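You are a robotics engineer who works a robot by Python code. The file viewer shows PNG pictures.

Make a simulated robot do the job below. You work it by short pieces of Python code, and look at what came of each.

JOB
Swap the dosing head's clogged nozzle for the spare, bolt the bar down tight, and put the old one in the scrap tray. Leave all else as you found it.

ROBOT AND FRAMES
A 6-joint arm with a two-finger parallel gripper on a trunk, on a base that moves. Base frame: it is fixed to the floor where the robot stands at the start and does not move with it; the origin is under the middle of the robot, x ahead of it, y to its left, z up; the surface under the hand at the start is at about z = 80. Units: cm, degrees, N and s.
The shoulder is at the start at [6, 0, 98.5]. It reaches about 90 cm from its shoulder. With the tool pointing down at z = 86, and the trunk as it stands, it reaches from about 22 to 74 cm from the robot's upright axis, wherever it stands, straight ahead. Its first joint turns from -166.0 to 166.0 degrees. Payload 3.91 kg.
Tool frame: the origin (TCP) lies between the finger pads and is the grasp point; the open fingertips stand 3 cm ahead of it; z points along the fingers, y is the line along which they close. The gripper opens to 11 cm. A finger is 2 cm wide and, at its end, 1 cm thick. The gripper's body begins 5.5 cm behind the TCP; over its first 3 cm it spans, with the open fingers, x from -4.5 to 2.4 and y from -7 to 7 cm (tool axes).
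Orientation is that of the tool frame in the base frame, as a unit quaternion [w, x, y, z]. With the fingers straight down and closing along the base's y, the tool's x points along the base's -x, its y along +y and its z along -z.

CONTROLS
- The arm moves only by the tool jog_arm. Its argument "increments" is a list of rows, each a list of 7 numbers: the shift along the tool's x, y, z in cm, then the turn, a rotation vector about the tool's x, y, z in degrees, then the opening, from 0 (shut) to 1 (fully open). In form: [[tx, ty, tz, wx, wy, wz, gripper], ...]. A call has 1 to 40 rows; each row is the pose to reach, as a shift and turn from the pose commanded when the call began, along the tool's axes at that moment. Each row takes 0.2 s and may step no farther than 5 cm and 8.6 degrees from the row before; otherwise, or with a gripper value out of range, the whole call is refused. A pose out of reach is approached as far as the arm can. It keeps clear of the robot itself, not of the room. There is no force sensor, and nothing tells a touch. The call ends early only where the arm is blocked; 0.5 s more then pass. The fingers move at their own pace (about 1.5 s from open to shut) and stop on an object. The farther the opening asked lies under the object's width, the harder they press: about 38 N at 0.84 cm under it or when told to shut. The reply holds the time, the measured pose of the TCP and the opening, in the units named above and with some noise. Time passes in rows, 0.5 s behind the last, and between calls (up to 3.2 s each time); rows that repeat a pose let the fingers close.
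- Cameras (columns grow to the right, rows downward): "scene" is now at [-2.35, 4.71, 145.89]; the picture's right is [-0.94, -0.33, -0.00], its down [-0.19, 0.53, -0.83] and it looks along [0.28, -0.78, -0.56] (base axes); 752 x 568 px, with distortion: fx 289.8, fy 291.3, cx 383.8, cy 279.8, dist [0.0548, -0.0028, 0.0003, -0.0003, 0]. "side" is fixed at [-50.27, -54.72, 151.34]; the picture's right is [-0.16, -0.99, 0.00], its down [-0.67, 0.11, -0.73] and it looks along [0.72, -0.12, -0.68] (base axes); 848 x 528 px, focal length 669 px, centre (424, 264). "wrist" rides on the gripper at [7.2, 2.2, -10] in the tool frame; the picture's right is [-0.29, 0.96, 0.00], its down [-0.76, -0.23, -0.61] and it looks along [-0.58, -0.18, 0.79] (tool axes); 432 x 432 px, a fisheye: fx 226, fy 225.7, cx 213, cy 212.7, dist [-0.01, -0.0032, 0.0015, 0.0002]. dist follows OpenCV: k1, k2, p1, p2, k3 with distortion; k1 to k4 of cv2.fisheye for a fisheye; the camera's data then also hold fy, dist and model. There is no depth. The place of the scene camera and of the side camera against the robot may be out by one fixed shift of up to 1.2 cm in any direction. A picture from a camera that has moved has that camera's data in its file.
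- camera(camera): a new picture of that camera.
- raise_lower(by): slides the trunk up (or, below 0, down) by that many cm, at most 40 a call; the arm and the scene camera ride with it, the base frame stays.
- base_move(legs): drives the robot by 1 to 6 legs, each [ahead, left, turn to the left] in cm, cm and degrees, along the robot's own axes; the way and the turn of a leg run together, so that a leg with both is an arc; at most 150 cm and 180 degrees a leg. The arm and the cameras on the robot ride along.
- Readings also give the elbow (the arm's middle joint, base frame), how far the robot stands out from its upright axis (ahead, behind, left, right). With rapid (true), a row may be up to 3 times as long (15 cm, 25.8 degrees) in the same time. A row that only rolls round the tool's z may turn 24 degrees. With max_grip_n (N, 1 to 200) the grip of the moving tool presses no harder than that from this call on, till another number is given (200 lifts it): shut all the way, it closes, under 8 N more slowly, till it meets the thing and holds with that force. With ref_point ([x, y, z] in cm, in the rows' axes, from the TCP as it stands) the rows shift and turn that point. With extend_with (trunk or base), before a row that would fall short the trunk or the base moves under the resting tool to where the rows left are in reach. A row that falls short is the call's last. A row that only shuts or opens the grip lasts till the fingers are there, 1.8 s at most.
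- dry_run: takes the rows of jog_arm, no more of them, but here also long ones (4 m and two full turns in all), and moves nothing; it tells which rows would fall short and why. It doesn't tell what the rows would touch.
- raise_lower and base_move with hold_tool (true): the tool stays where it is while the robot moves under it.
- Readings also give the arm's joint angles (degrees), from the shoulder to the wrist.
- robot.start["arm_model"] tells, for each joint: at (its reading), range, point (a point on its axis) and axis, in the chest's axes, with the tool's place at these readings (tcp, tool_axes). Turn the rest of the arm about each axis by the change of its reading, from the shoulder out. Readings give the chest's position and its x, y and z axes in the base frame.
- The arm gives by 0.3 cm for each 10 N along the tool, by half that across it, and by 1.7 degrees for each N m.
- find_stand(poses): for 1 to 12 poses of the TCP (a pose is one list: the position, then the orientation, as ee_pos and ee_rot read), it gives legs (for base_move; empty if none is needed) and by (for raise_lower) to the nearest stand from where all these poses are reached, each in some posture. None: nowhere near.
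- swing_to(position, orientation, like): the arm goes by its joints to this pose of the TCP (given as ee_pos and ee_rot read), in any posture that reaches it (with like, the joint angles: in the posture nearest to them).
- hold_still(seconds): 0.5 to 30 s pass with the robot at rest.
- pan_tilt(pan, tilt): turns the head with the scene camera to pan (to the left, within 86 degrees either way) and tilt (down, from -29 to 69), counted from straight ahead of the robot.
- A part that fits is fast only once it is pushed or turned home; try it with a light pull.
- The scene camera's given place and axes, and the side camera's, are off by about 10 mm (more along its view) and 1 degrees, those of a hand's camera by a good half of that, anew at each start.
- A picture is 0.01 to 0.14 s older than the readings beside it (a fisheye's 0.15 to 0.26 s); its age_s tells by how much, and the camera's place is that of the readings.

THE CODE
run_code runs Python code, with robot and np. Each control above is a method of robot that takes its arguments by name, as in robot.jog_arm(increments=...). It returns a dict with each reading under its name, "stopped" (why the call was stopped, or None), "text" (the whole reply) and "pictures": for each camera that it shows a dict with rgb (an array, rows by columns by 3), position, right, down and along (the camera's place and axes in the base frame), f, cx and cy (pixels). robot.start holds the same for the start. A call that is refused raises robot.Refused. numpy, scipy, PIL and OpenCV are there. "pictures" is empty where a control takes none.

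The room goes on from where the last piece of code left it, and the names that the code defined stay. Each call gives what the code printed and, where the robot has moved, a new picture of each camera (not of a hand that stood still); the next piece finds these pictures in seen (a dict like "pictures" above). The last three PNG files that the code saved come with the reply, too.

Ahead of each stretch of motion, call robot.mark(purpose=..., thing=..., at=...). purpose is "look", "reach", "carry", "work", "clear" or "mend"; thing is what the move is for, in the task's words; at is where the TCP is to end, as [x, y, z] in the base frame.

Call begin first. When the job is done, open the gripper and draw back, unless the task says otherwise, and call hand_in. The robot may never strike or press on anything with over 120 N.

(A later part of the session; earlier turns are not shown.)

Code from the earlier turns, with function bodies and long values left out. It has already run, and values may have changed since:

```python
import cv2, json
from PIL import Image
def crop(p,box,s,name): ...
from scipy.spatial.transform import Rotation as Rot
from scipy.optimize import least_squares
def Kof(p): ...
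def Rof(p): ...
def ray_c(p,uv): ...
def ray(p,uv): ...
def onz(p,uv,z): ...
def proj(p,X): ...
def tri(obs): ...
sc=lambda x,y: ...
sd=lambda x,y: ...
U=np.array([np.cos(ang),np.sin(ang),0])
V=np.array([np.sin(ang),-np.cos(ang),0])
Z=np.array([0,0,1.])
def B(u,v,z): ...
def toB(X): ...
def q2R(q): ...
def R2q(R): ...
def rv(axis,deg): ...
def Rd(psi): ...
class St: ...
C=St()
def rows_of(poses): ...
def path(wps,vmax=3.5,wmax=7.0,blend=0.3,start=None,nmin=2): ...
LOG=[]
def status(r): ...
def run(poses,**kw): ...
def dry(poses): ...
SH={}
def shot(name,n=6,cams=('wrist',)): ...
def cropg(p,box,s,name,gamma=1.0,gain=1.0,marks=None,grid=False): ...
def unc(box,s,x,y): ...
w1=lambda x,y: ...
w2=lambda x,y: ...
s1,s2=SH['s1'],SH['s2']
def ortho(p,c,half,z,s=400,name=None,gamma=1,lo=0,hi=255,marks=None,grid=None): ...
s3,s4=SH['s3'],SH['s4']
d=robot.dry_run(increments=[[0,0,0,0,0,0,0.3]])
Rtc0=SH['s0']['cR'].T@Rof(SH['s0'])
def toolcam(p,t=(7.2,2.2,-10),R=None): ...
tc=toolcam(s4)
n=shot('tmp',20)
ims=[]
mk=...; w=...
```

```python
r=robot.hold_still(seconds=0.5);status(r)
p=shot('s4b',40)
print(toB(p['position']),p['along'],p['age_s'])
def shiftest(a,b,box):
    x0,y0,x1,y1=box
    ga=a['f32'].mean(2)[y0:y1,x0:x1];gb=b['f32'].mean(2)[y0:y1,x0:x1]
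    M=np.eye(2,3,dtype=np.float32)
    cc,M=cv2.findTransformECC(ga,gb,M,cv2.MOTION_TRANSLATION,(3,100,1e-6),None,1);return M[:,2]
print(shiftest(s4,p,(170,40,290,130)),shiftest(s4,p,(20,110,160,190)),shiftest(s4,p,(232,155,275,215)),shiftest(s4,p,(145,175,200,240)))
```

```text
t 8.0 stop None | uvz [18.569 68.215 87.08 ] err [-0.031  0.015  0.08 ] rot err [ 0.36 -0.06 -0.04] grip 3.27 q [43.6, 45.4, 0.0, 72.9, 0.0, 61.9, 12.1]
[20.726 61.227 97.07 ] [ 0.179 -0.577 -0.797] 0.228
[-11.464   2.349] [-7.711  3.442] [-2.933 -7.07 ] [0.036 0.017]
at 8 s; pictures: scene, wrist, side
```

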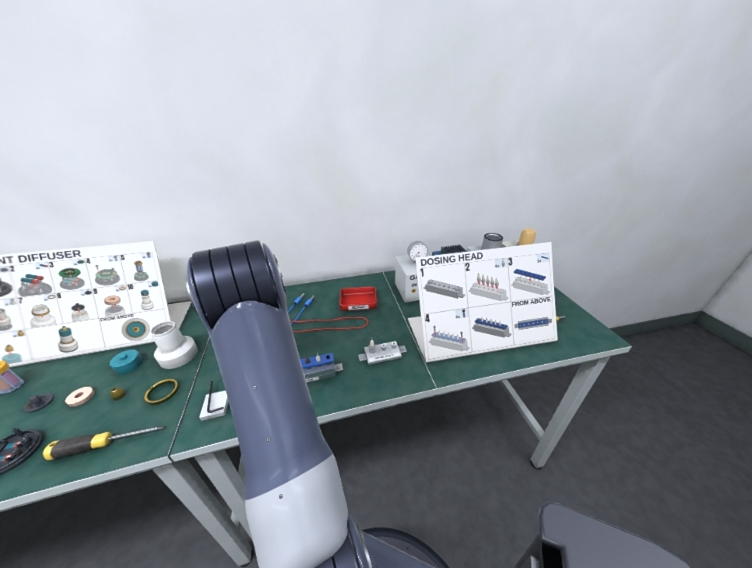

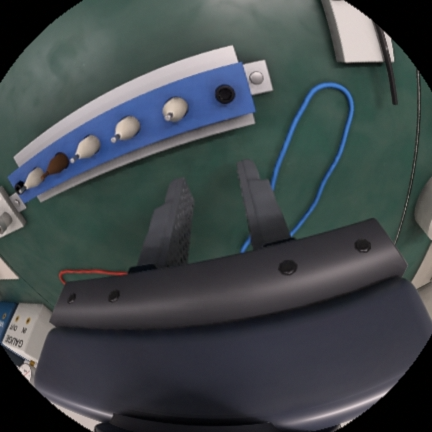

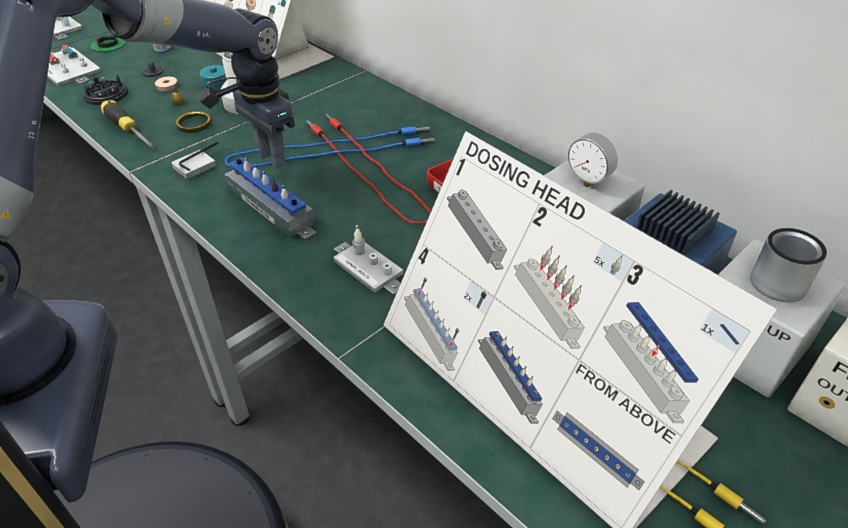

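```python
sn=SH['s4_scene'];s4b=SH['s4b']
print('white base',toB(onz(sn,[(154,357),(197,352),(176,368),(175,340)],81.5)))
print('white top',toB(tri([(sn,(163,328)),(SH['s2_side'],(237,54))])[0]))
print('ring',toB(onz(sn,(161,392),81)))
print('white side',toB(onz(SH['s2_side'],[(221,98),(266,98),(243,113)],80.6)))
cropg(s4b,(300,0,432,120),9,'a.png',0.7)
def Rkey(a_deg,tilt):
    """a_deg: lever direction in bench angle (from +u toward +v); tilt: turn about the lever, + = hand toward +u when a=+v"""
    a=np.cos(np.radians(a_deg))*U+np.sin(np.radians(a_deg))*V
    x=-a;z=-Z;R=np.c_[x,np.cross(z,x),z]
    return R@rv([1,0,0],tilt)
Rg=Rkey(82,30);print(toB(Rg.T))
Ri=Rkey(262,-60);print(toB(Ri.T))
dry(path([(B(36,63,89),Rg,0.15),(B(34,63,83.8),Rg,0.1),(B(35,63,92),Rg,0),(B(30,58,95),Rg@rv([0,0,1],90),0),(B(23,55.6,89),Ri,0),(B(14,58,89),Rkey(200,-60),0),(B(6,55.6,89),Rkey(270,-60),0),(B(-2,60,89),Rkey(180,-60),0)]))
print(np.degrees(Rot.from_matrix(Rg.T@Ri).as_rotvec()))
```

```text
white base [[50.393 79.921 81.5  ]
 [39.788 78.659 81.5  ]
 [43.608 74.081 81.5  ]
 [46.999 85.496 81.5  ]]
white top [43.358 77.043 92.405]
ring [45.099 67.477 81.   ]
white side [[49.745 74.367 80.6  ]
 [43.12  81.251 80.6  ]
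 [41.196 74.326 80.6  ]]
[[-0.139 -0.99   0.   ]
 [ 0.858 -0.121 -0.5  ]
 [-0.495  0.07  -0.866]]
[[ 0.139  0.99   0.   ]
 [-0.495  0.07   0.866]
 [-0.858  0.121 -0.5  ]]
would fall short: row 15, 16, 17, 18, 19, 20, 21, 22, 23, 24, 25, 26, 27, 28, 29, 30, 31, 32, 33, 34, 35 (row 15: joint 6 at its end (1 is at the shoulder); short by 0.5 cm and 4.0 degrees; another posture of the arm reaches the last pose; with extend_with the robot looks for a place from which the rows are in reach)
[ -0.    -46.587 173.867]
at 8 s; pictures: scene, wrist, side, a.png
```

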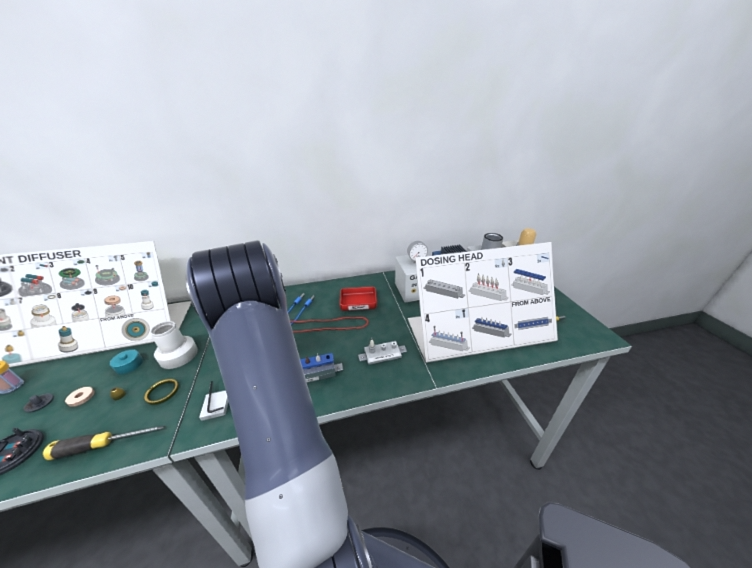

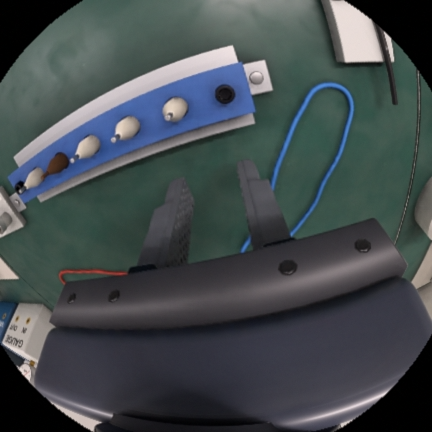

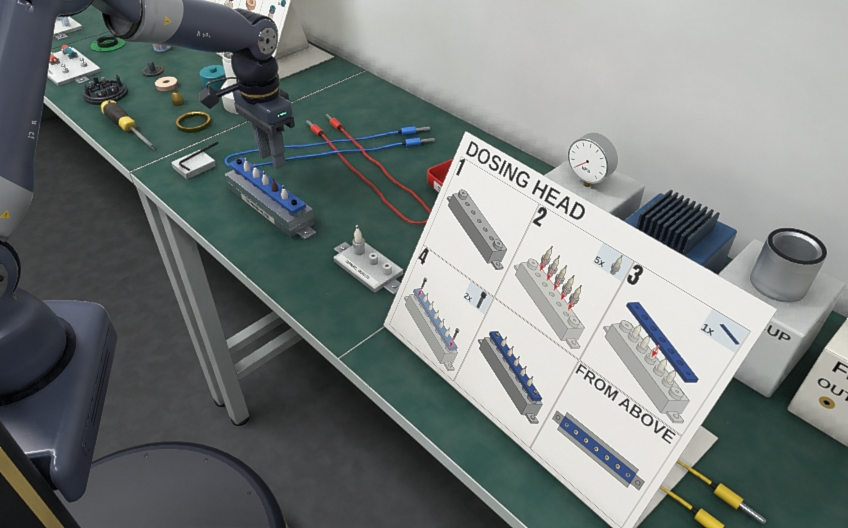

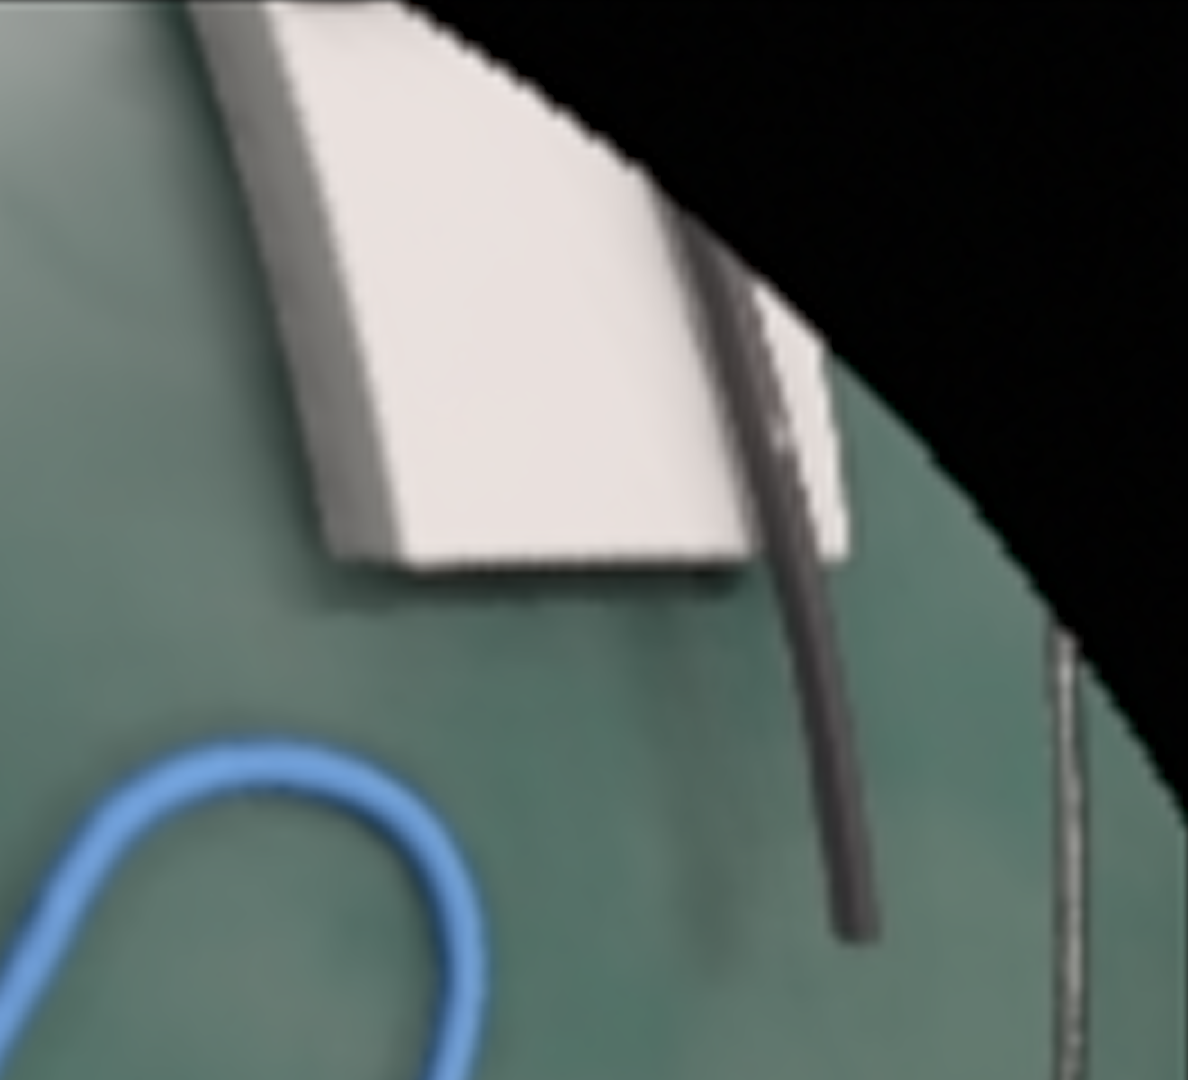

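```python
AM=robot.start['arm_model'];JI=[0,1,3,4,5,6]
def fk(q,chest=None):
    r=C.last
    cp=np.array(r['chest position'],float) if chest is None else chest; cA=np.array(r['chest axes'],float).T
    p=np.array(AM['tcp'],float);R=np.array(AM['tool_axes'],float).T
    for j in JI[::-1]:
        Q=rv(AM['axis'][j],q[j]-AM['at'][j]);c=np.array(AM['point'][j]);p=c+Q@(p-c);R=Q@R
    return cp+cA@p,cA@R
def ik(p,R,q0):
    def f(x):
        q=np.zeros(7);q[JI]=x;pp,RR=fk(q)
        return np.r_[pp-p,20*Rot.from_matrix(RR@R.T).as_rotvec()]
    s=least_squares(f,np.array(q0,float)[JI]);q=np.zeros(7);q[JI]=s.x;return q,np.linalg.norm(s.fun)
def ikpath(poses,every=3):
    q=np.array(C.last['joint angles']);Q=[]
    for i,(p,R,g) in enumerate(poses):
        q,e=ik(p,R,q);Q.append(q)
        if every and (i%every==0 or i==len(poses)-1): print(i,toB(p).round(1),q[JI].round(0),round(e,2))
    Q=np.array(Q);print('min',Q.min(0)[JI].round(0),'max',Q.max(0)[JI].round(0),'maxstep',np.abs(np.diff(Q,axis=0)).max(0)[JI].round(0));return Q
pp,RR=fk(C.last['joint angles']);print(toB(pp),toB(C.mp))
for sg in (-1,1):
    Q=ikpath(path([(B(36,63,89),Rg,0.15),(B(34,63,83.8),Rg,0.1),(B(35,63,92),Rg,0),(B(30,58,95),Rg@rv([0,0,1],sg*90),0),(B(23,55.6,89),Ri,0),(B(14,58,89),Rkey(200,-60),0),(B(6,55.6,89),Rkey(270,-60),0),(B(-2,60,89),Rkey(180,-60),0)]),5)
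```

```text
[18.62  68.254 87.016] [18.569 68.215 87.08 ]
0 [20.2 67.7 87.2] [41. 45. 73. -3. 62. 16.] 0.0
5 [35.4 63.1 88. ] [ 15.  55.  58. -25.  85.  39.] 0.0
10 [34.5 62.5 92.3] [ 15.  51.  58. -25.  88.  28.] 0.0
15 [32.6 60.6 93.4] [ 16.  46.  65. -25.  87.  -6.] 0.0
20 [30.7 58.7 94.6] [ 16.  41.  71. -25.  85. -40.] 0.0
25 [28.4 57.4 93.6] [ 16.  43.  73. -28.  90. -72.] 0.0
30 [25.8 56.6 91.4] [  15.   47.   75.  -35.   93. -100.] 0.0
35 [23.2 55.7 89.2] [  13.   49.   83.  -45.   91. -125.] 0.0
40 [18.4 56.8 89. ] [  15.   39.  107.  -71.   66. -128.] 0.0
45 [13.5 57.8 89. ] [  27.   31.  124. -112.   48. -116.] 0.0
50 [ 9.5 56.7 89. ] [  26.   37.  112.  -74.   64. -126.] 0.0
55 [ 5.7 55.8 89. ] [  33.   42.  100.  -57.   77. -127.] 0.0
60 [ 2.6 57.5 89. ] [  39.   33.  119.  -94.   54. -122.] 0.0
65 [-0.5 59.2 89. ] [  63.   29.  129. -166.   39.  -96.] 0.0
68 [-2. 60. 89.] [  77.   31.  126. -211.   39.  -76.] 0.0
min [  13.   29.   57. -211.   38. -129.] max [ 77.  57. 129.  -3.  93.  40.] maxstep [ 6.  3.  5. 18.  6.  8.]
0 [20.2 67.7 87.2] [41. 45. 73. -3. 62. 16.] 0.0
5 [35.4 63.1 88. ] [ 15.  55.  58. -25.  85.  39.] 0.0
10 [34.5 62.5 92.3] [ 15.  51.  58. -25.  88.  45.] 0.0
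15 [32.6 60.6 93.4] [ 16.  46.  65. -25.  87.  80.] 0.0
20 [30.7 58.7 94.6] [ 16.  41.  71. -25.  85. 115.] 0.0
25 [28.4 57.4 93.6] [ 14.  39.  79. -33.  81. 153.] 0.0
30 [25.8 56.6 91.4] [ 12.  43.  84. -42.  83. 193.] 0.0
35 [23.2 55.7 89.2] [ 13.  49.  83. -46.  91. 230.] 0.0
40 [18.4 56.8 89. ] [ 15.  39. 107. -71.  66. 232.] 0.0
45 [13.5 57.8 89. ] [  27.   31.  124. -112.   48.  244.] 0.0
50 [ 9.5 56.7 89. ] [ 26.  37. 112. -74.  64. 234.] 0.0
55 [ 5.7 55.8 89. ] [ 33.  42. 100. -57.  77. 233.] 0.0
60 [ 2.6 57.5 89. ] [ 39.  33. 119. -94.  54. 238.] 0.0
65 [-0.5 59.2 89. ] [  63.   29.  129. -166.   39.  264.] 0.0
68 [-2. 60. 89.] [  77.   31.  126. -211.   39.  284.] 0.0
min [  12.   29.   57. -211.   38.   16.] max [ 77.  57. 129.  -3.  91. 284.] maxstep [ 6.  3.  5. 18.  6.  8.]
at 8 s; pictures: none, as the robot has not moved
```

```python
def settle(poses,n=2): return poses+[poses[-1]]*n
b4=(300,0,432,120)
print(toB(onz(s4b,[unc(b4,9,857,940),unc(b4,9,790,555),unc(b4,9,715,260)],81.7)))
Rg=Rkey(82,30)
G=B(32.7,62.6,81.7)
pre=G-7.0*Rg[:,2]
robot.mark(purpose='reach',thing='hex key',at=list(G-2.4*Rg[:,2]))
r=run(settle(path([(B(27,66,89),Rkey(86,14),0.2),(pre,Rg,0.12)],vmax=3.5)))
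p=shot('s5',20);shot('s5',6,('side',))
cropg(p,(100,0,340,260),4.5,'a.png',0.7)
```

```text
[[34.79  65.97  81.7  ]
 [34.254 62.317 81.7  ]
 [33.921 59.619 81.7  ]]
t 11.2 stop None | uvz [36.013 62.148 87.9  ] err [-0.153  0.035  0.138] rot err [-0.12 -0.2   0.13] grip 1.33 q [13.8, 55.1, 0.0, 58.3, -25.1, 84.8, 39.9]
at 11 s; pictures: scene, wrist, side, a.png
```

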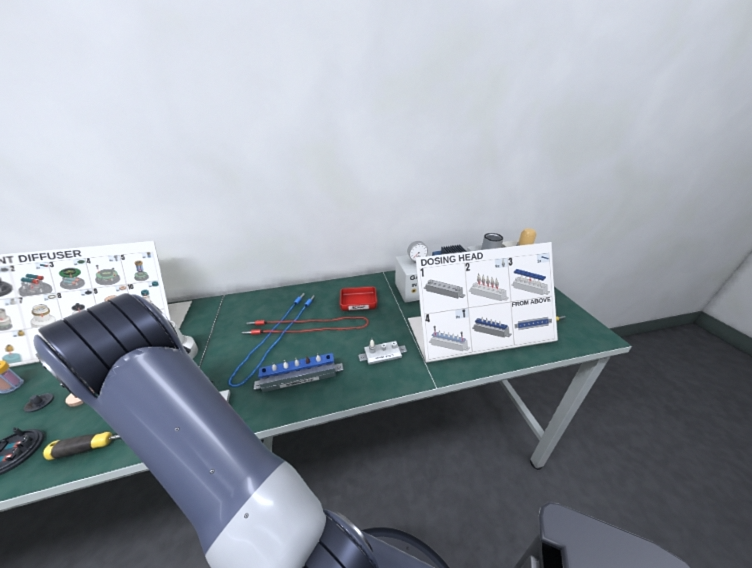

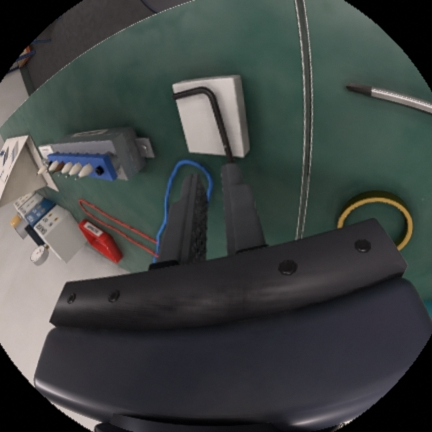

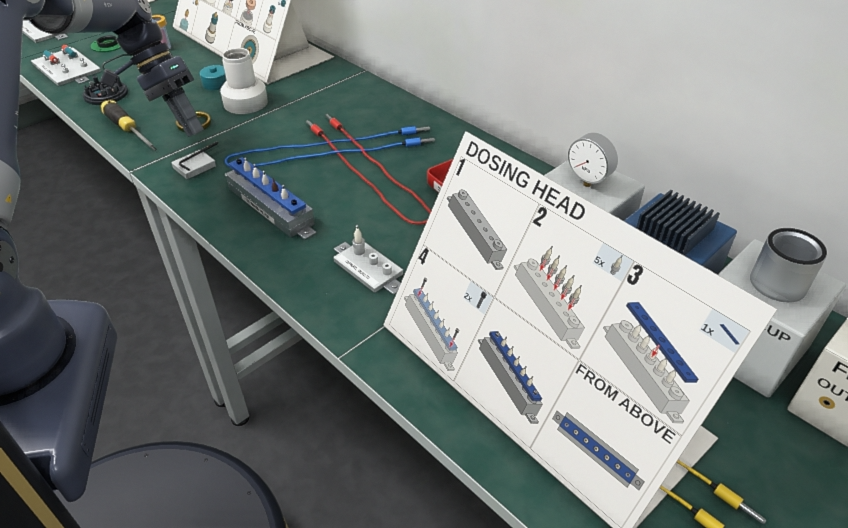

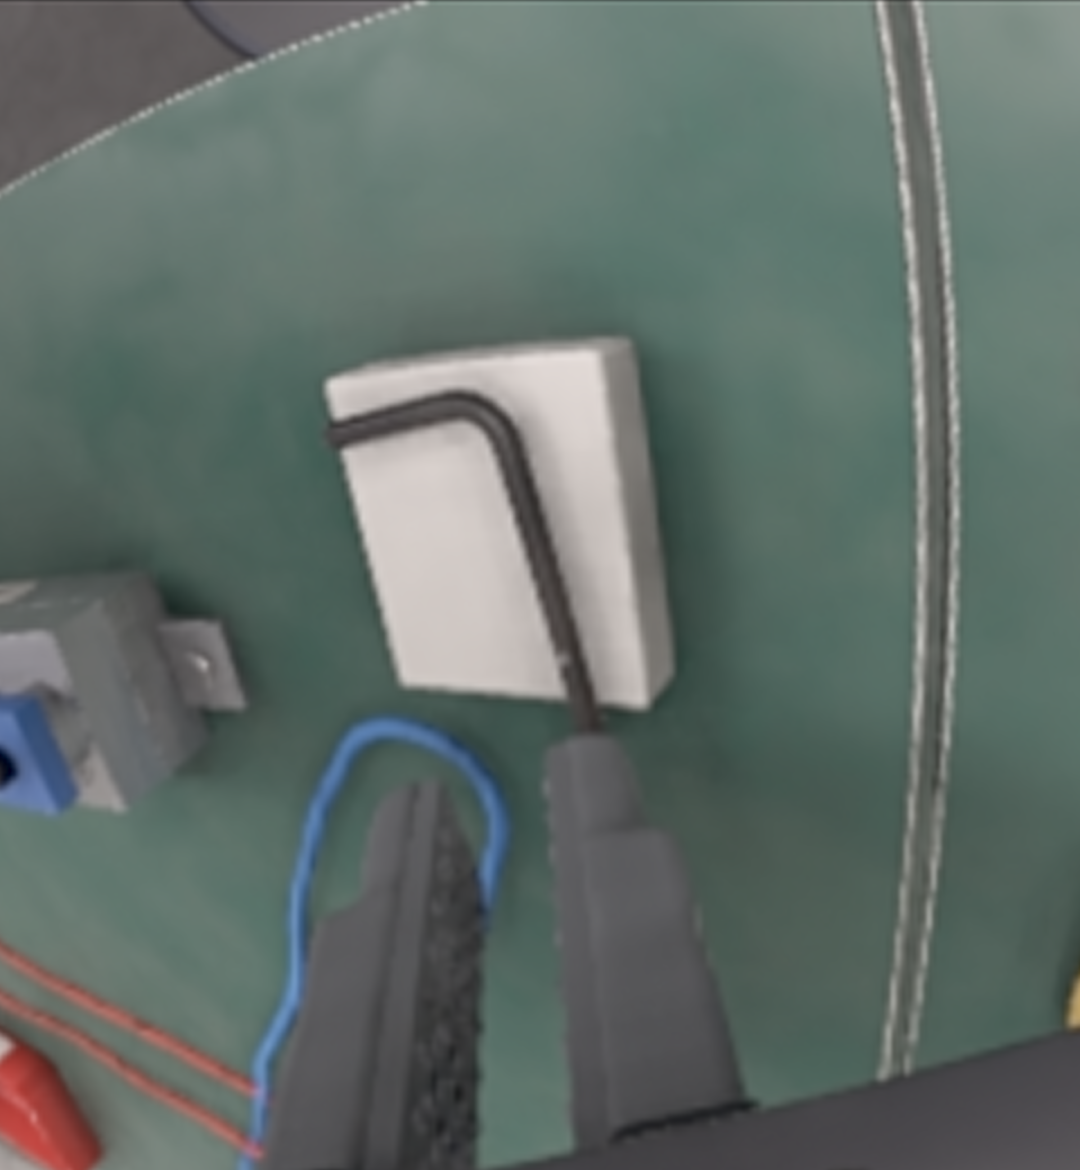

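```python
s5=SH['s5']
cropg(s5,(30,115,170,195),9,'a.png',0.8)
cropg(s4b,(140,35,290,145),8,'b.png',0.8)
cropg(s4b,(0,105,150,245),8,'c.png',0.8)
```

```text
at 11 s; pictures: a.png, b.png, c.png
```

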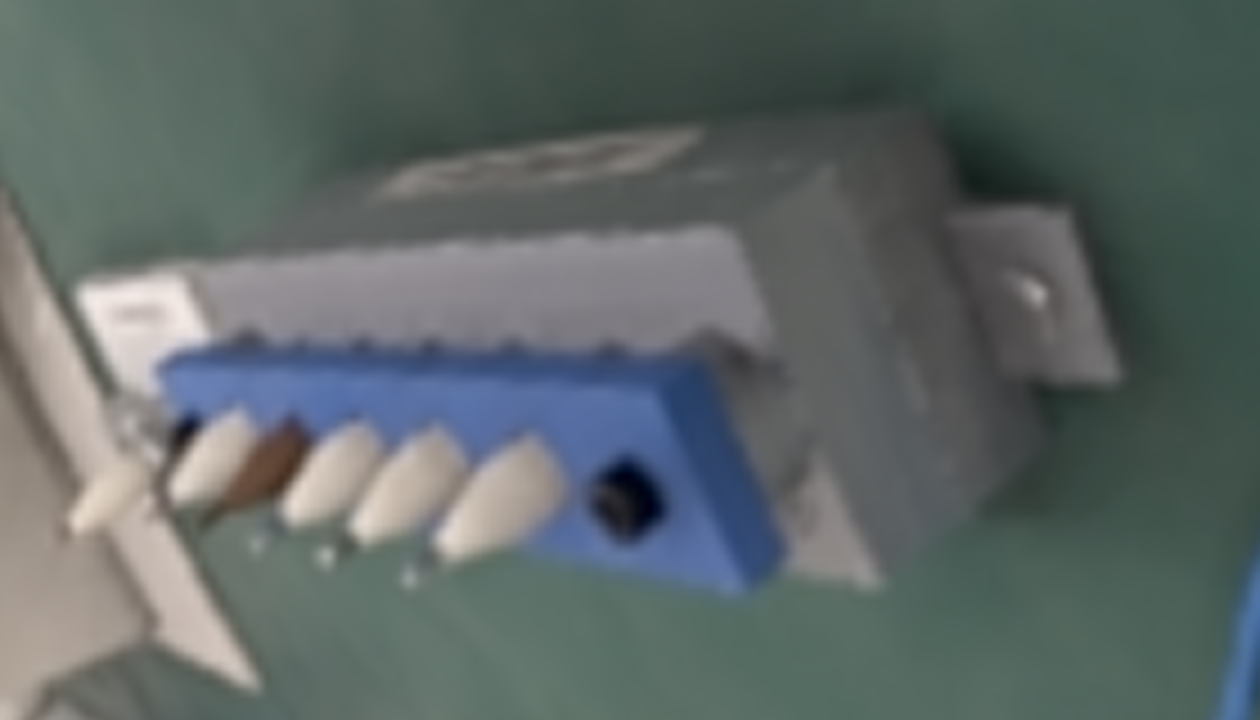

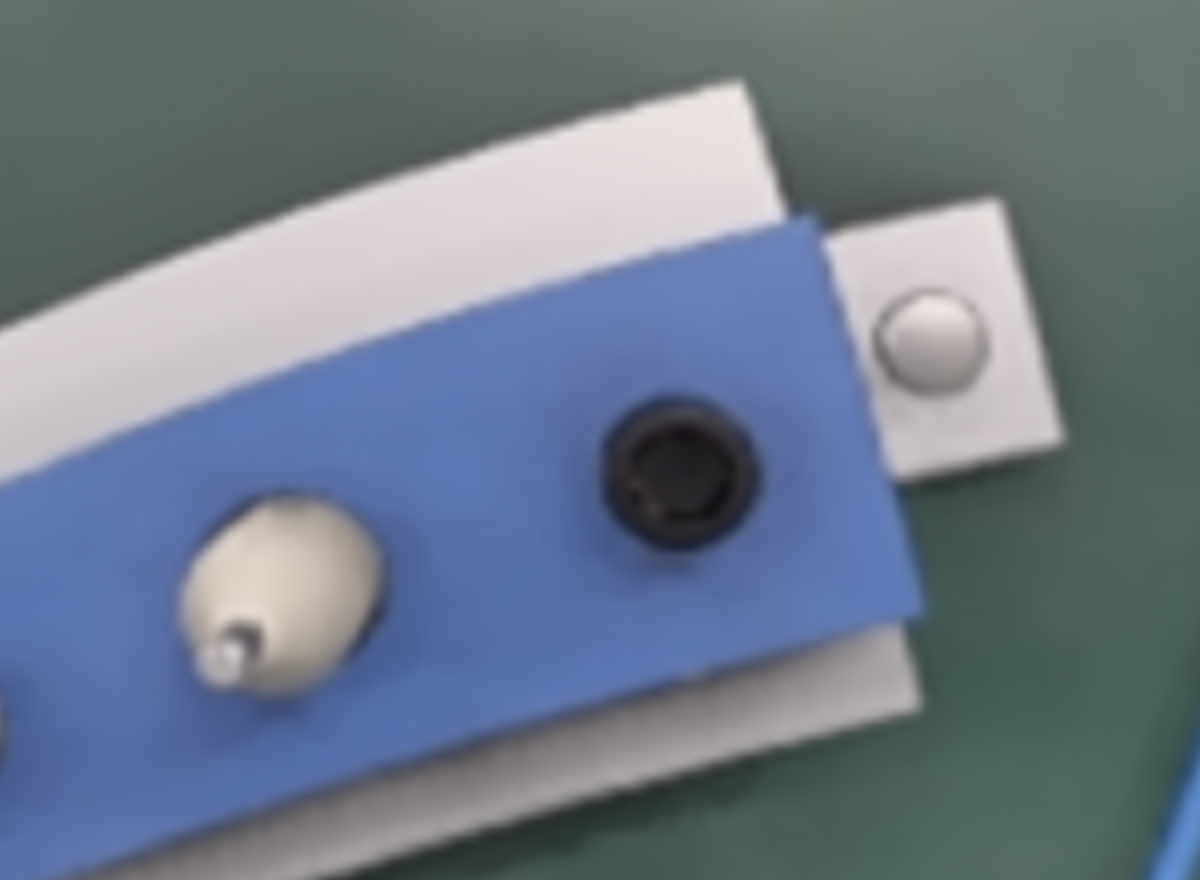

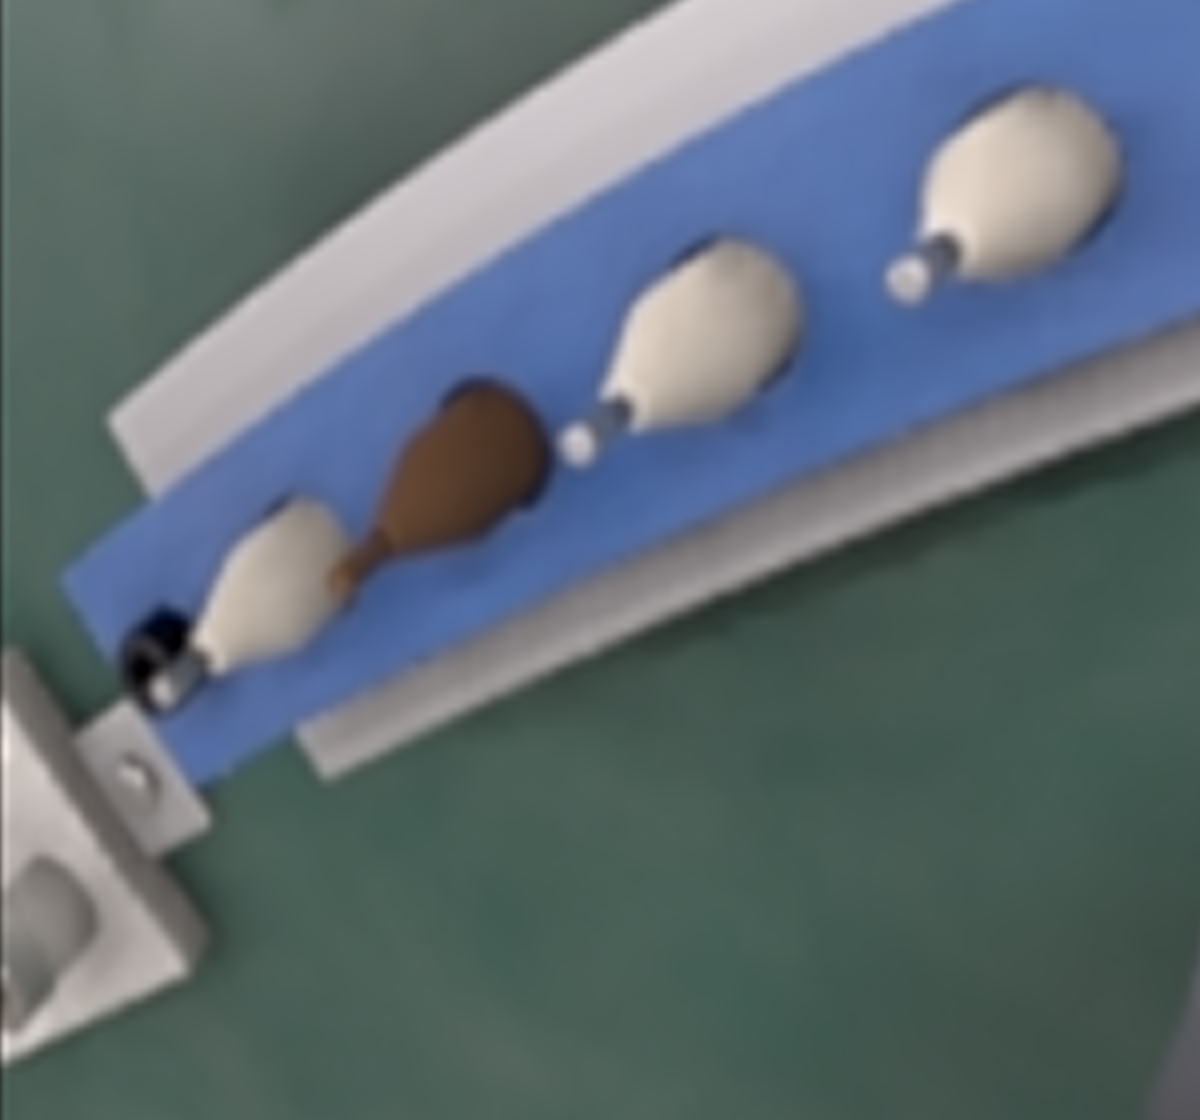

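```python
cropg(s5,(160,60,270,200),8,'a.png',0.7)
cropg(s2,(230,45,432,130),6.5,'b.png',0.8)
cropg(s2,(75,95,215,195),9,'c.png',0.9)
```

```text
at 11 s; pictures: a.png, b.png, c.png
```

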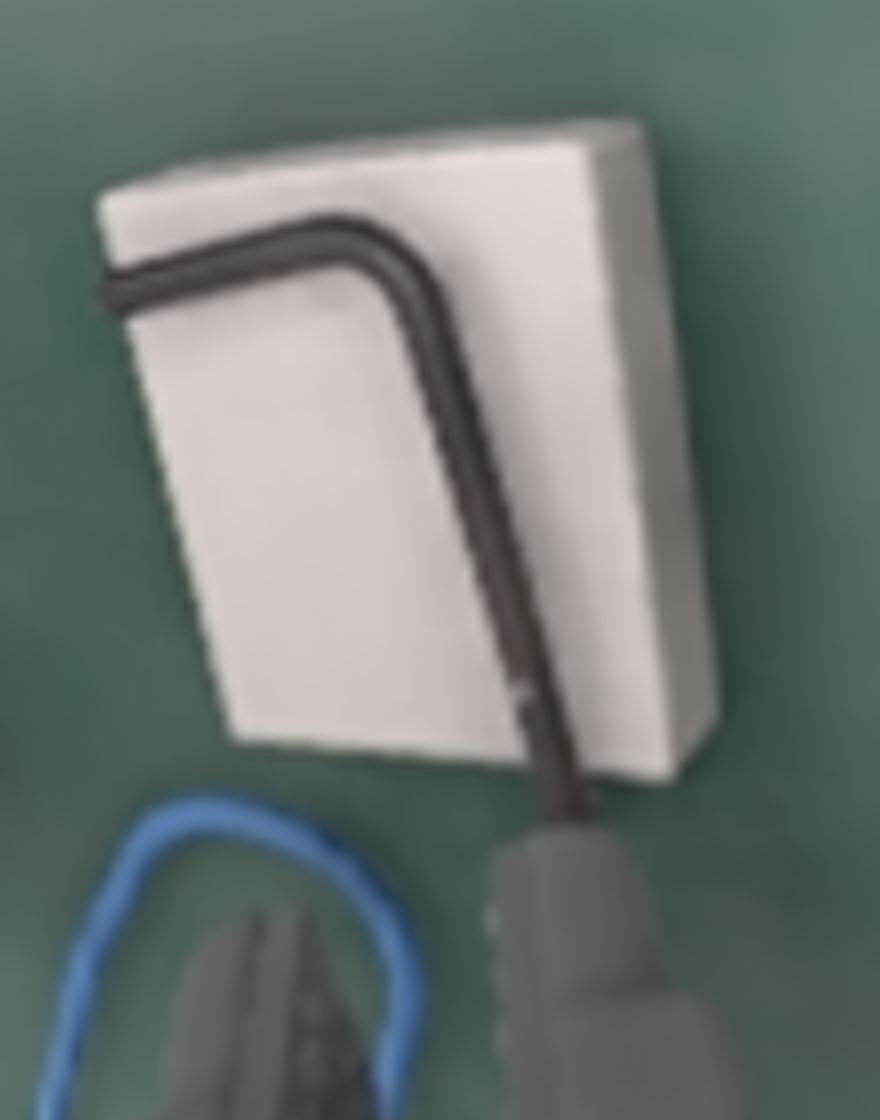

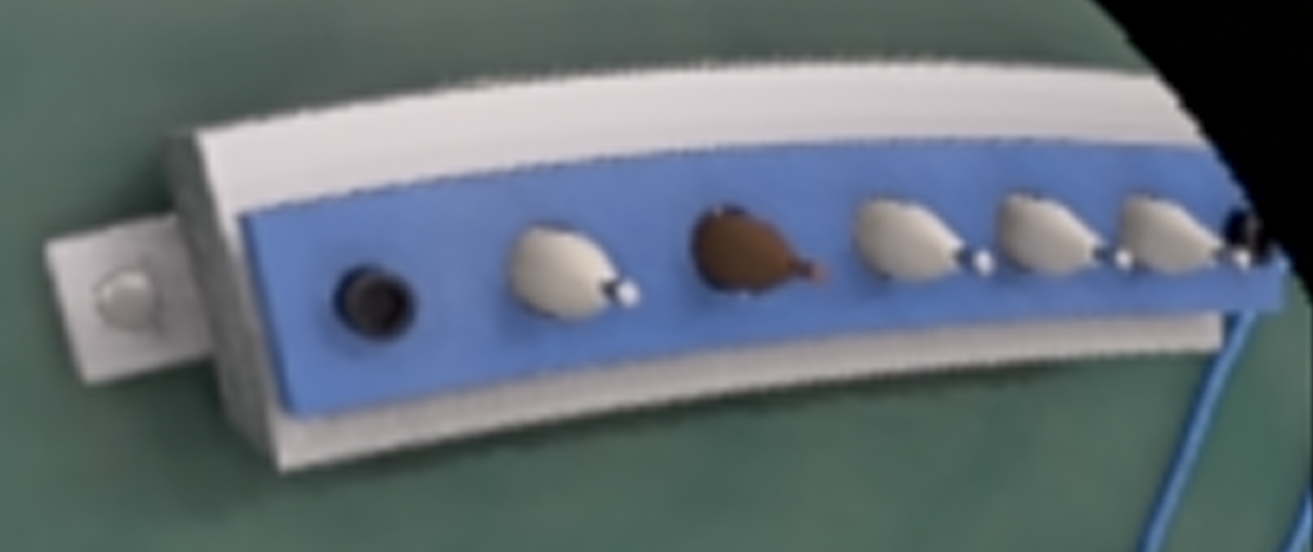

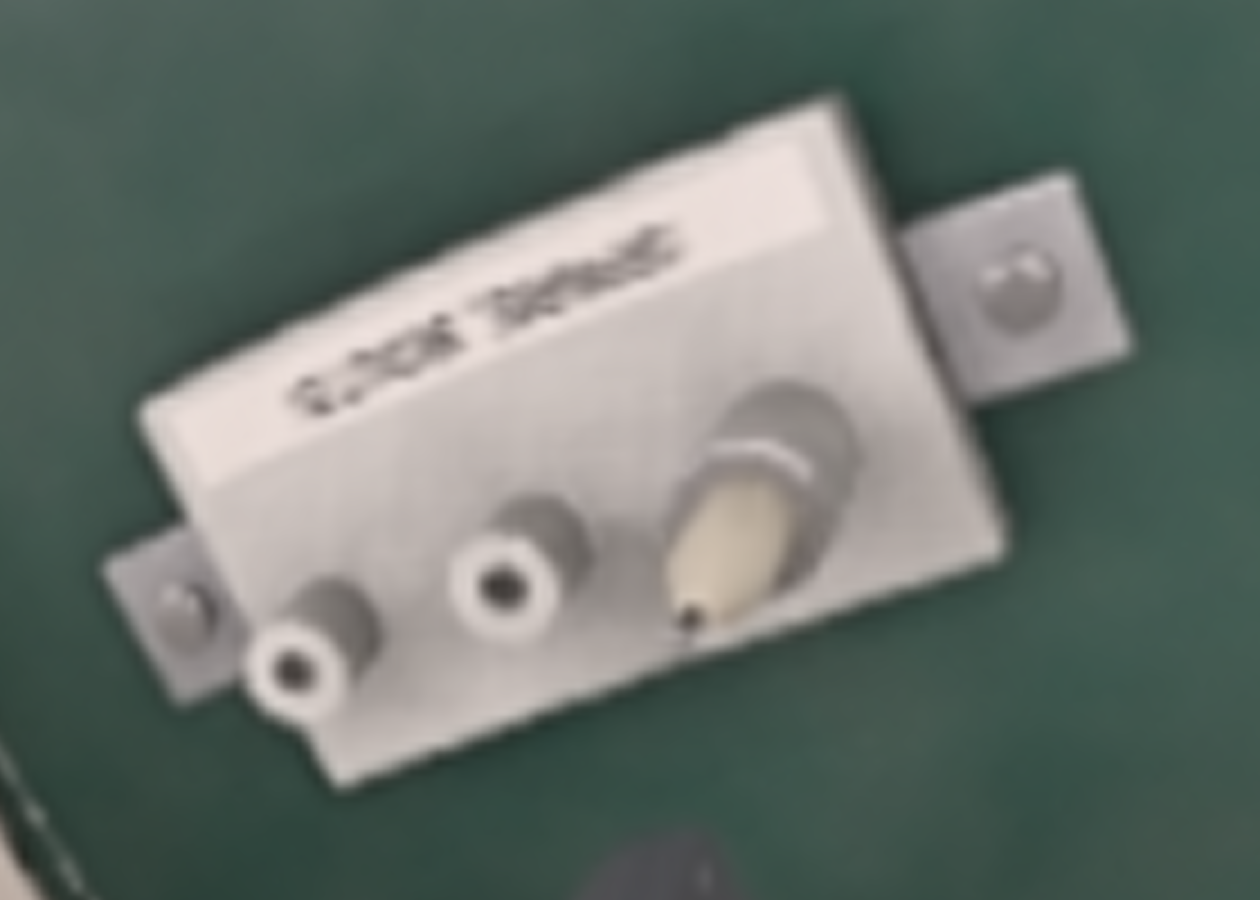

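```python
OBS={}
def add(view,box,s,pts,sig=0.4):
    for n,xy in pts.items(): OBS.setdefault(view,{})[n]=(np.array(unc(box,s,*xy[:2])),xy[2] if len(xy)>2 else sig)
add('s5',(30,115,170,195),9,dict(n1=(409,577),n2=(327,557),n3=(258,541),barA1=(660,392,.8),barA2=(745,598,.6),bodA1=(730,225),bodA2=(882,587),tabA1=(1068,207,.6),tabA2=(1122,382,.6),barB1=(158,370,1)))
add('s5',(160,60,270,200),8,dict(kL1=(98,198),kR1=(588,140),kR2=(674,782),kL2=(232,740),kR1b=(643,118,.8),kR2b=(722,722,.8)))
add('s4b',(140,35,290,145),8,dict(n1=(220,664),barA1=(815,212),barA2=(928,615),bodA1=(742,76),bodA2=(923,709),tabA1=(1000,196),tabA2=(1066,441),boltA=(681,473)))
add('s4b',(0,105,150,245),8,dict(n2=(907,280),n3=(577,443),n4=(342,584,.6),n5=(162,691),barB1=(60,578),barB2=(203,792,.7),bodB1=(106,418),bodB2=(329,780),spR2=(190,970,.7)))
add('s4b',(300,0,432,120),9,dict(kL2=(407,568),kR2=(850,560),kL2b=(333,556,.8)))
add('s2',(230,45,432,130),6.5,dict(tabB1=(45,243),tabB2=(87,385),bodB1=(195,133),bodB2=(281,471),barB1=(247,215,.6),barB2=(296,417,.6),n5=(628,293),n4=(818,272,.6),n3=(984,261),n2=(1123,259),n1=(1241,259),bodA2=(1220,349,.6),barA2=(1282,308,.8),boltB=(383,306,.6)))
add('s2',(75,95,215,195),9,dict(post1=(294,671),post2=(503,587),spR1=(834,92),spR2=(1005,553),spL1=(136,408),spL2=(340,793),stR1=(1070,169),stR2=(1134,351),stL1=(101,566),stL2=(181,707,.6)))
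add('s3',(0,0,0,0),3,dict(n5=(819,254),n4=(1000,229),n3=(1142,219),n2=(1250,226),barB1=(540,230),barB2=(591,374),bodB1=(533,175),bodB2=(615,403),tabB1=(483,262),tabB2=(519,348),boltB=(640,284),post1=(102,612),post2=(153,584),stR1=(340,405),stR2=(375,478),spR2=(334,566),spL1=(55,513),spL2=(139,645)),0.6)
add('s4',(0,0,0,0),3,dict(n5=(77,566),n4=(148,524),n3=(245,469),n2=(378,406),n1=(550,340),barB1=(36,524),barB2=(84,604),bodB1=(52,463),bodB2=(135,601),barA1=(768,179),barA2=(806,328),bodA1=(735,128),bodA2=(800,365),tabA1=(825,176),tabA2=(848,267),boltA=(717,273),kL2=(1057,188),kR2=(1202,187)),0.6)
add('s1',(70,135-150,0,0),4,dict(post1=(437,1062),post2=(522,1044),stR1=(728,905),stR2=(740,961),spR2=(690,1021),n4=(1219,918),stL1=(335,999)),0.6)
add('s0',(130,170,0,0),7,dict(post1=(425,551),post2=(539,610),spL2=(334,527),spL1=(482,378,.8),stL1=(357,360,.7),stL2=(302,425,.7),spR1=(812,570,.8)),0.5)
add('s2_side',(160,130,0,0),8,dict(n1=(682,230),n2=(755,279),n3=(829,334),n5=(985,447),boltA=(631,245),boltB=(1073,571),barB1=(1058,654),barB2=(1166,597),barA1=(552,271),barA2=(657,216),bodB1=(1028,737),bodB2=(1220,628),bodA1=(518,352),tabB1=(1156,870),tabB2=(1250,815),kR1=(92,262),kL1=(215,347),kL2=(442,243)),0.5)
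add('s2_side',(320,215,0,0),12,dict(post2=(637,489),post1=(800,608),spare=(443,130),spR1=(163,507),spL1=(655,888),spL2=(998,656),stR1=(165,404),stR2=(302,322)),0.5)
UNS={'s1':0.6,'s2':0.15,'s3':0.6,'s4':0.7}
def camof(view,he,dp):
    p=SH[view]; q=dict(p)
    if view.endswith('_side'):
        R=Rot.from_rotvec(dp[3:]).as_matrix()@Rof(p); q['position']=p['position']+dp[:3]
    else:
        Rt=Rot.from_rotvec(dp[3:]).as_matrix()@p['tR']; pt=p['tp']+dp[:3]
        R=Rt@Rot.from_rotvec(he[3:6]).as_matrix()@Rtc0; q['position']=pt+Rt@(np.array([7.05,2.2,-10])+he[:3])
        q['Rt']=Rt;q['pt']=pt
    q['right'],q['down'],q['along']=R.T; return q
def toolpose(p):
    # mean of the reading and of the camera's reported place
    Rc=Rof(p)@Rtc0.T; R=Rot.from_matrix([Rc,p['eR']]).mean().as_matrix()
    p['tR']=R; p['tp']=0.5*(p['ee']+p['position']-R@np.array([7.05,2.2,-10]))
PTS={};DP={};HE=np.zeros(6)
FING=[]
def BA(verbose=True,extra=None):
    global HE
    views=list(OBS)
    for v in views:
        if not v.endswith('_side'): toolpose(SH[v])
        DP.setdefault(v,np.zeros(6))
    cnt={}
    for v in views:
        for n in OBS[v]: cnt[n]=cnt.get(n,0)+1
    names=[n for n in cnt if cnt[n]>=2]
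    for n in names:
        if n not in PTS: PTS[n]=tri([(camof(v,HE,DP[v]),OBS[v][n][0]) for v in views if n in OBS[v]])[0]
    x0=np.r_[HE,np.concatenate([DP[v] for v in views]),np.concatenate([PTS[n] for n in names])]
    nv=len(views);idx={n:i for i,n in enumerate(names)}
    def f(x,rep=False):
        he=x[:6];dp=x[6:6+6*nv].reshape(-1,6);X=x[6+6*nv:].reshape(-1,3);out=[he[:3]/0.5,he[3:]/np.radians(.7)]
        for v,d in zip(views,dp):
            ns=[n for n in OBS[v] if n in idx]
            e=proj(camof(v,he,d),X[[idx[n] for n in ns]])-np.array([OBS[v][n][0] for n in ns])
            if rep: print(v,'rms %.2f'%np.sqrt((e**2).mean()),'d',toB(d[:3]).round(2),np.degrees(toB(d[3:])).round(2),{n:tuple(np.round(a,1).tolist()) for n,a in zip(ns,e) if np.abs(a).max()>0.9})
            out.append((e/np.array([OBS[v][n][1] for n in ns])[:,None]).ravel())
            if v.endswith('_side'): out+= [d[:3]/1.5,d[3:]/np.radians(1)]
            else: s=UNS.get(v,0.06); out+=[d[:3]/s,d[3:]/np.radians(0.12 if s<0.3 else 0.8)]
        if FING:
            tcam=toolcam(SH['s0'],np.array([7.05,2.2,-10])+he[:3],Rot.from_rotvec(he[3:6]).as_matrix()@Rtc0)
            e=proj(tcam,[a[0] for a in FING])-np.array([a[1] for a in FING])
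            if rep: print('fing',e.round(1).tolist())
            out.append((e/np.array([a[2] for a in FING])[:,None]).ravel())
        P={n:X[i] for n,i in idx.items()}
        def level(ns,s=0.02):
            z=np.array([P[n][2] for n in ns if n in P])
            if len(z)>1: out.append((z-z.mean())/s)
        for g in LEVEL: level(g)
        if extra: out.append(extra(P))
        return np.concatenate(out)
    s=least_squares(f,x0,loss='soft_l1',f_scale=2.0,x_scale='jac');x=s.x
    HE=x[:6].copy()
    for i,v in enumerate(views): DP[v]=x[6+6*i:12+6*i].copy()
    for n,i in idx.items(): PTS[n]=x[6+6*nv+3*i:9+6*nv+3*i].copy()
    sd=np.sqrt(np.diag(np.linalg.inv(s.jac.T@s.jac)))
    if verbose:
        f(x,True);print('HE',HE[:3],np.degrees(HE[3:]),'+-',sd[:3],np.degrees(sd[3:6]))
        for n in sorted(names): print(n,toB(PTS[n]).round(2),end='; ')
        print()
LEVEL=[['n1','n2','n3','n4','n5'],['barA1','barA2','barB1','barB2'],['bodA1','bodA2','bodB1','bodB2'],['tabA1','tabA2','tabB1','tabB2','stR1','stR2','stL1','stL2'],['kL1','kL2','kR1','kR2'],['spL1','spL2','spR1','spR2'],['post1','post2'],['boltA','boltB']]
BA()
def TC(): return toolcam(SH['s0'],np.array([7.05,2.2,-10])+HE[:3],Rot.from_rotvec(HE[3:6]).as_matrix()@Rtc0)
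def fingmarks(w,tcam=None):
    tcam=tcam or TC(); mk=[];w=w/2
    for sg in (1,-1):
        zz=np.linspace(-5,3,9)
        mk.append(proj(tcam,[(1,sg*w,z) for z in zz]+[(-1,sg*w,z) for z in zz[::-1]]))
        mk.append(proj(tcam,[(1,sg*w,3),(1,sg*(w+1),3),(1,sg*(w+1),0)]))
    return mk
Image.fromarray(np.vstack([cropg(SH[k],(70,135,390,285),4,None,0.6,marks=fingmarks(SH[k]['grip'])) for k in ('s0','s5')])).save('a.png')
```

```text
s5 rms 0.30 d [ 0.01  0.02 -0.01] [ 0.01 -0.02  0.  ] {}
s4b rms 0.26 d [-0.01 -0.06 -0.  ] [ 0.02 -0.01 -0.07] {'barB2': (-1.2, -0.7)}
s2 rms 0.18 d [ 0.03  0.28 -0.07] [-0.01  0.04  0.02] {}
s3 rms 0.27 d [-0.03 -0.1   0.05] [ 0.23 -0.08  0.14] {}
s4 rms 0.23 d [-0.8  -0.07  0.02] [0.14 0.06 0.01] {}
s1 rms 0.20 d [-0.04 -0.1   0.13] [ 0.07 -0.06  0.07] {}
s0 rms 0.36 d [ 0.   -0.    0.02] [-0.02  0.01  0.02] {'spR1': (1.1, 0.3)}
s2_side rms 0.32 d [-0.66  0.66  1.89] [ 0.25 -0.05 -0.43] {'kL1': (-1.0, 0.4), 'spR1': (-0.9, -0.1)}
HE [-0.267 -0.075 -0.018] [-0.034  0.164  0.372] +- [0.259 0.186 0.274] [0.14  0.249 0.19 ]
barA1 [22.08 61.48 85.35]; barA2 [22.07 64.24 85.36]; barB1 [ 3.08 61.41 85.35]; barB2 [ 3.06 64.16 85.35]; bodA1 [22.08 60.35 83.67]; bodA2 [22.06 65.37 83.67]; bodB1 [ 3.05 60.29 83.67]; bodB2 [ 3.06 65.3  83.68]; boltA [20.78 62.84 85.93]; boltB [ 4.38 62.8  85.92]; kL1 [30.   56.47 81.62]; kL2 [29.96 62.63 81.63]; kR1 [35.19 56.43 81.62]; kR2 [35.14 62.61 81.62]; n1 [18.18 62.84 87.66]; n2 [15.38 62.84 87.66]; n3 [12.58 62.81 87.66]; n4 [ 9.78 62.82 87.66]; n5 [ 6.95 62.78 87.66]; post1 [-15.16  65.49  82.81]; post2 [-11.97  65.48  82.81]; spL1 [-16.45  61.73  81.26]; spL2 [-16.48  67.75  81.27]; spR1 [-6.4  61.7  81.26]; spR2 [-6.52 67.71 81.26]; stL1 [-18.61  63.49  80.67]; stL2 [-18.58  65.88  80.68]; stR1 [-4.25 63.54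 80.67]; stR2 [-4.28 65.91 80.67]; tabA1 [24.25 61.7  80.67]; tabA2 [24.26 64.05 80.68]; tabB1 [ 0.88 61.6  80.68]; tabB2 [ 0.9  64.   80.68];
at 11 s; pictures: a.png
```

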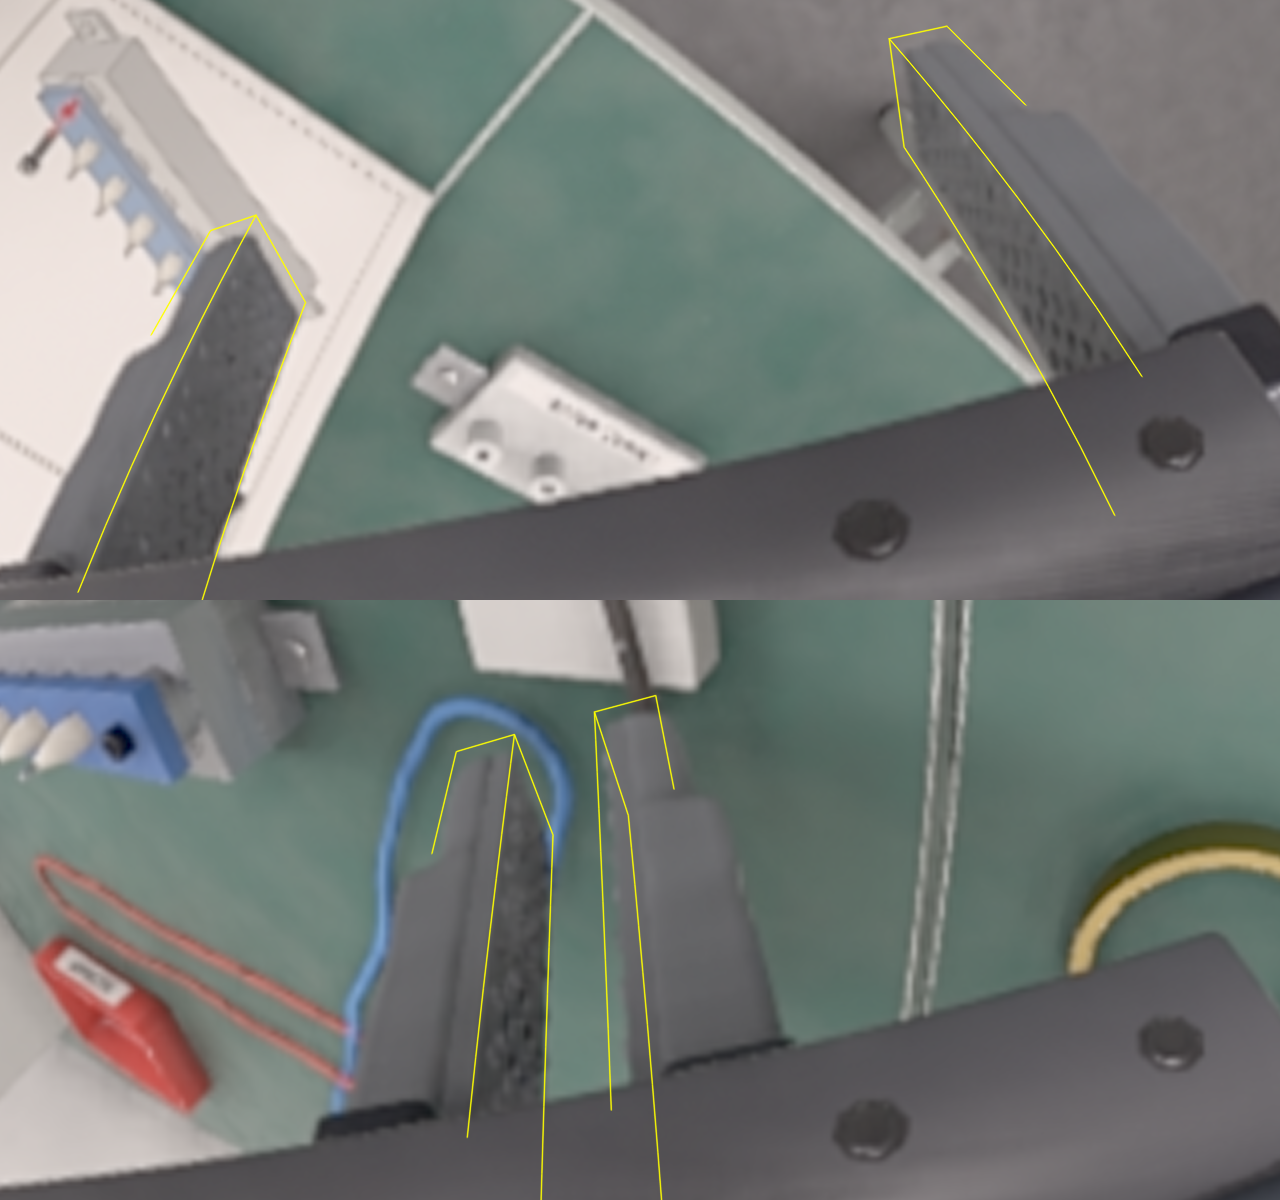

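```python
FB={'s0':[(95,185,165,255),(285,135,355,205)],'s2':[(110,175,180,245),(265,140,335,210)],'s4b':[(140,168,210,238),(225,150,295,220)],'s5':[(158,162,228,232),(205,152,275,222)]}
for nm,ks in (('a.png',('s0','s2')),('b.png',('s4b','s5'))):
    Image.fromarray(np.vstack([np.hstack([cropg(SH[k],b,8,None,0.8,2.0) for b in FB[k]]) for k in ks])).save(nm)
```

```text
at 11 s; pictures: a.png, b.png
```

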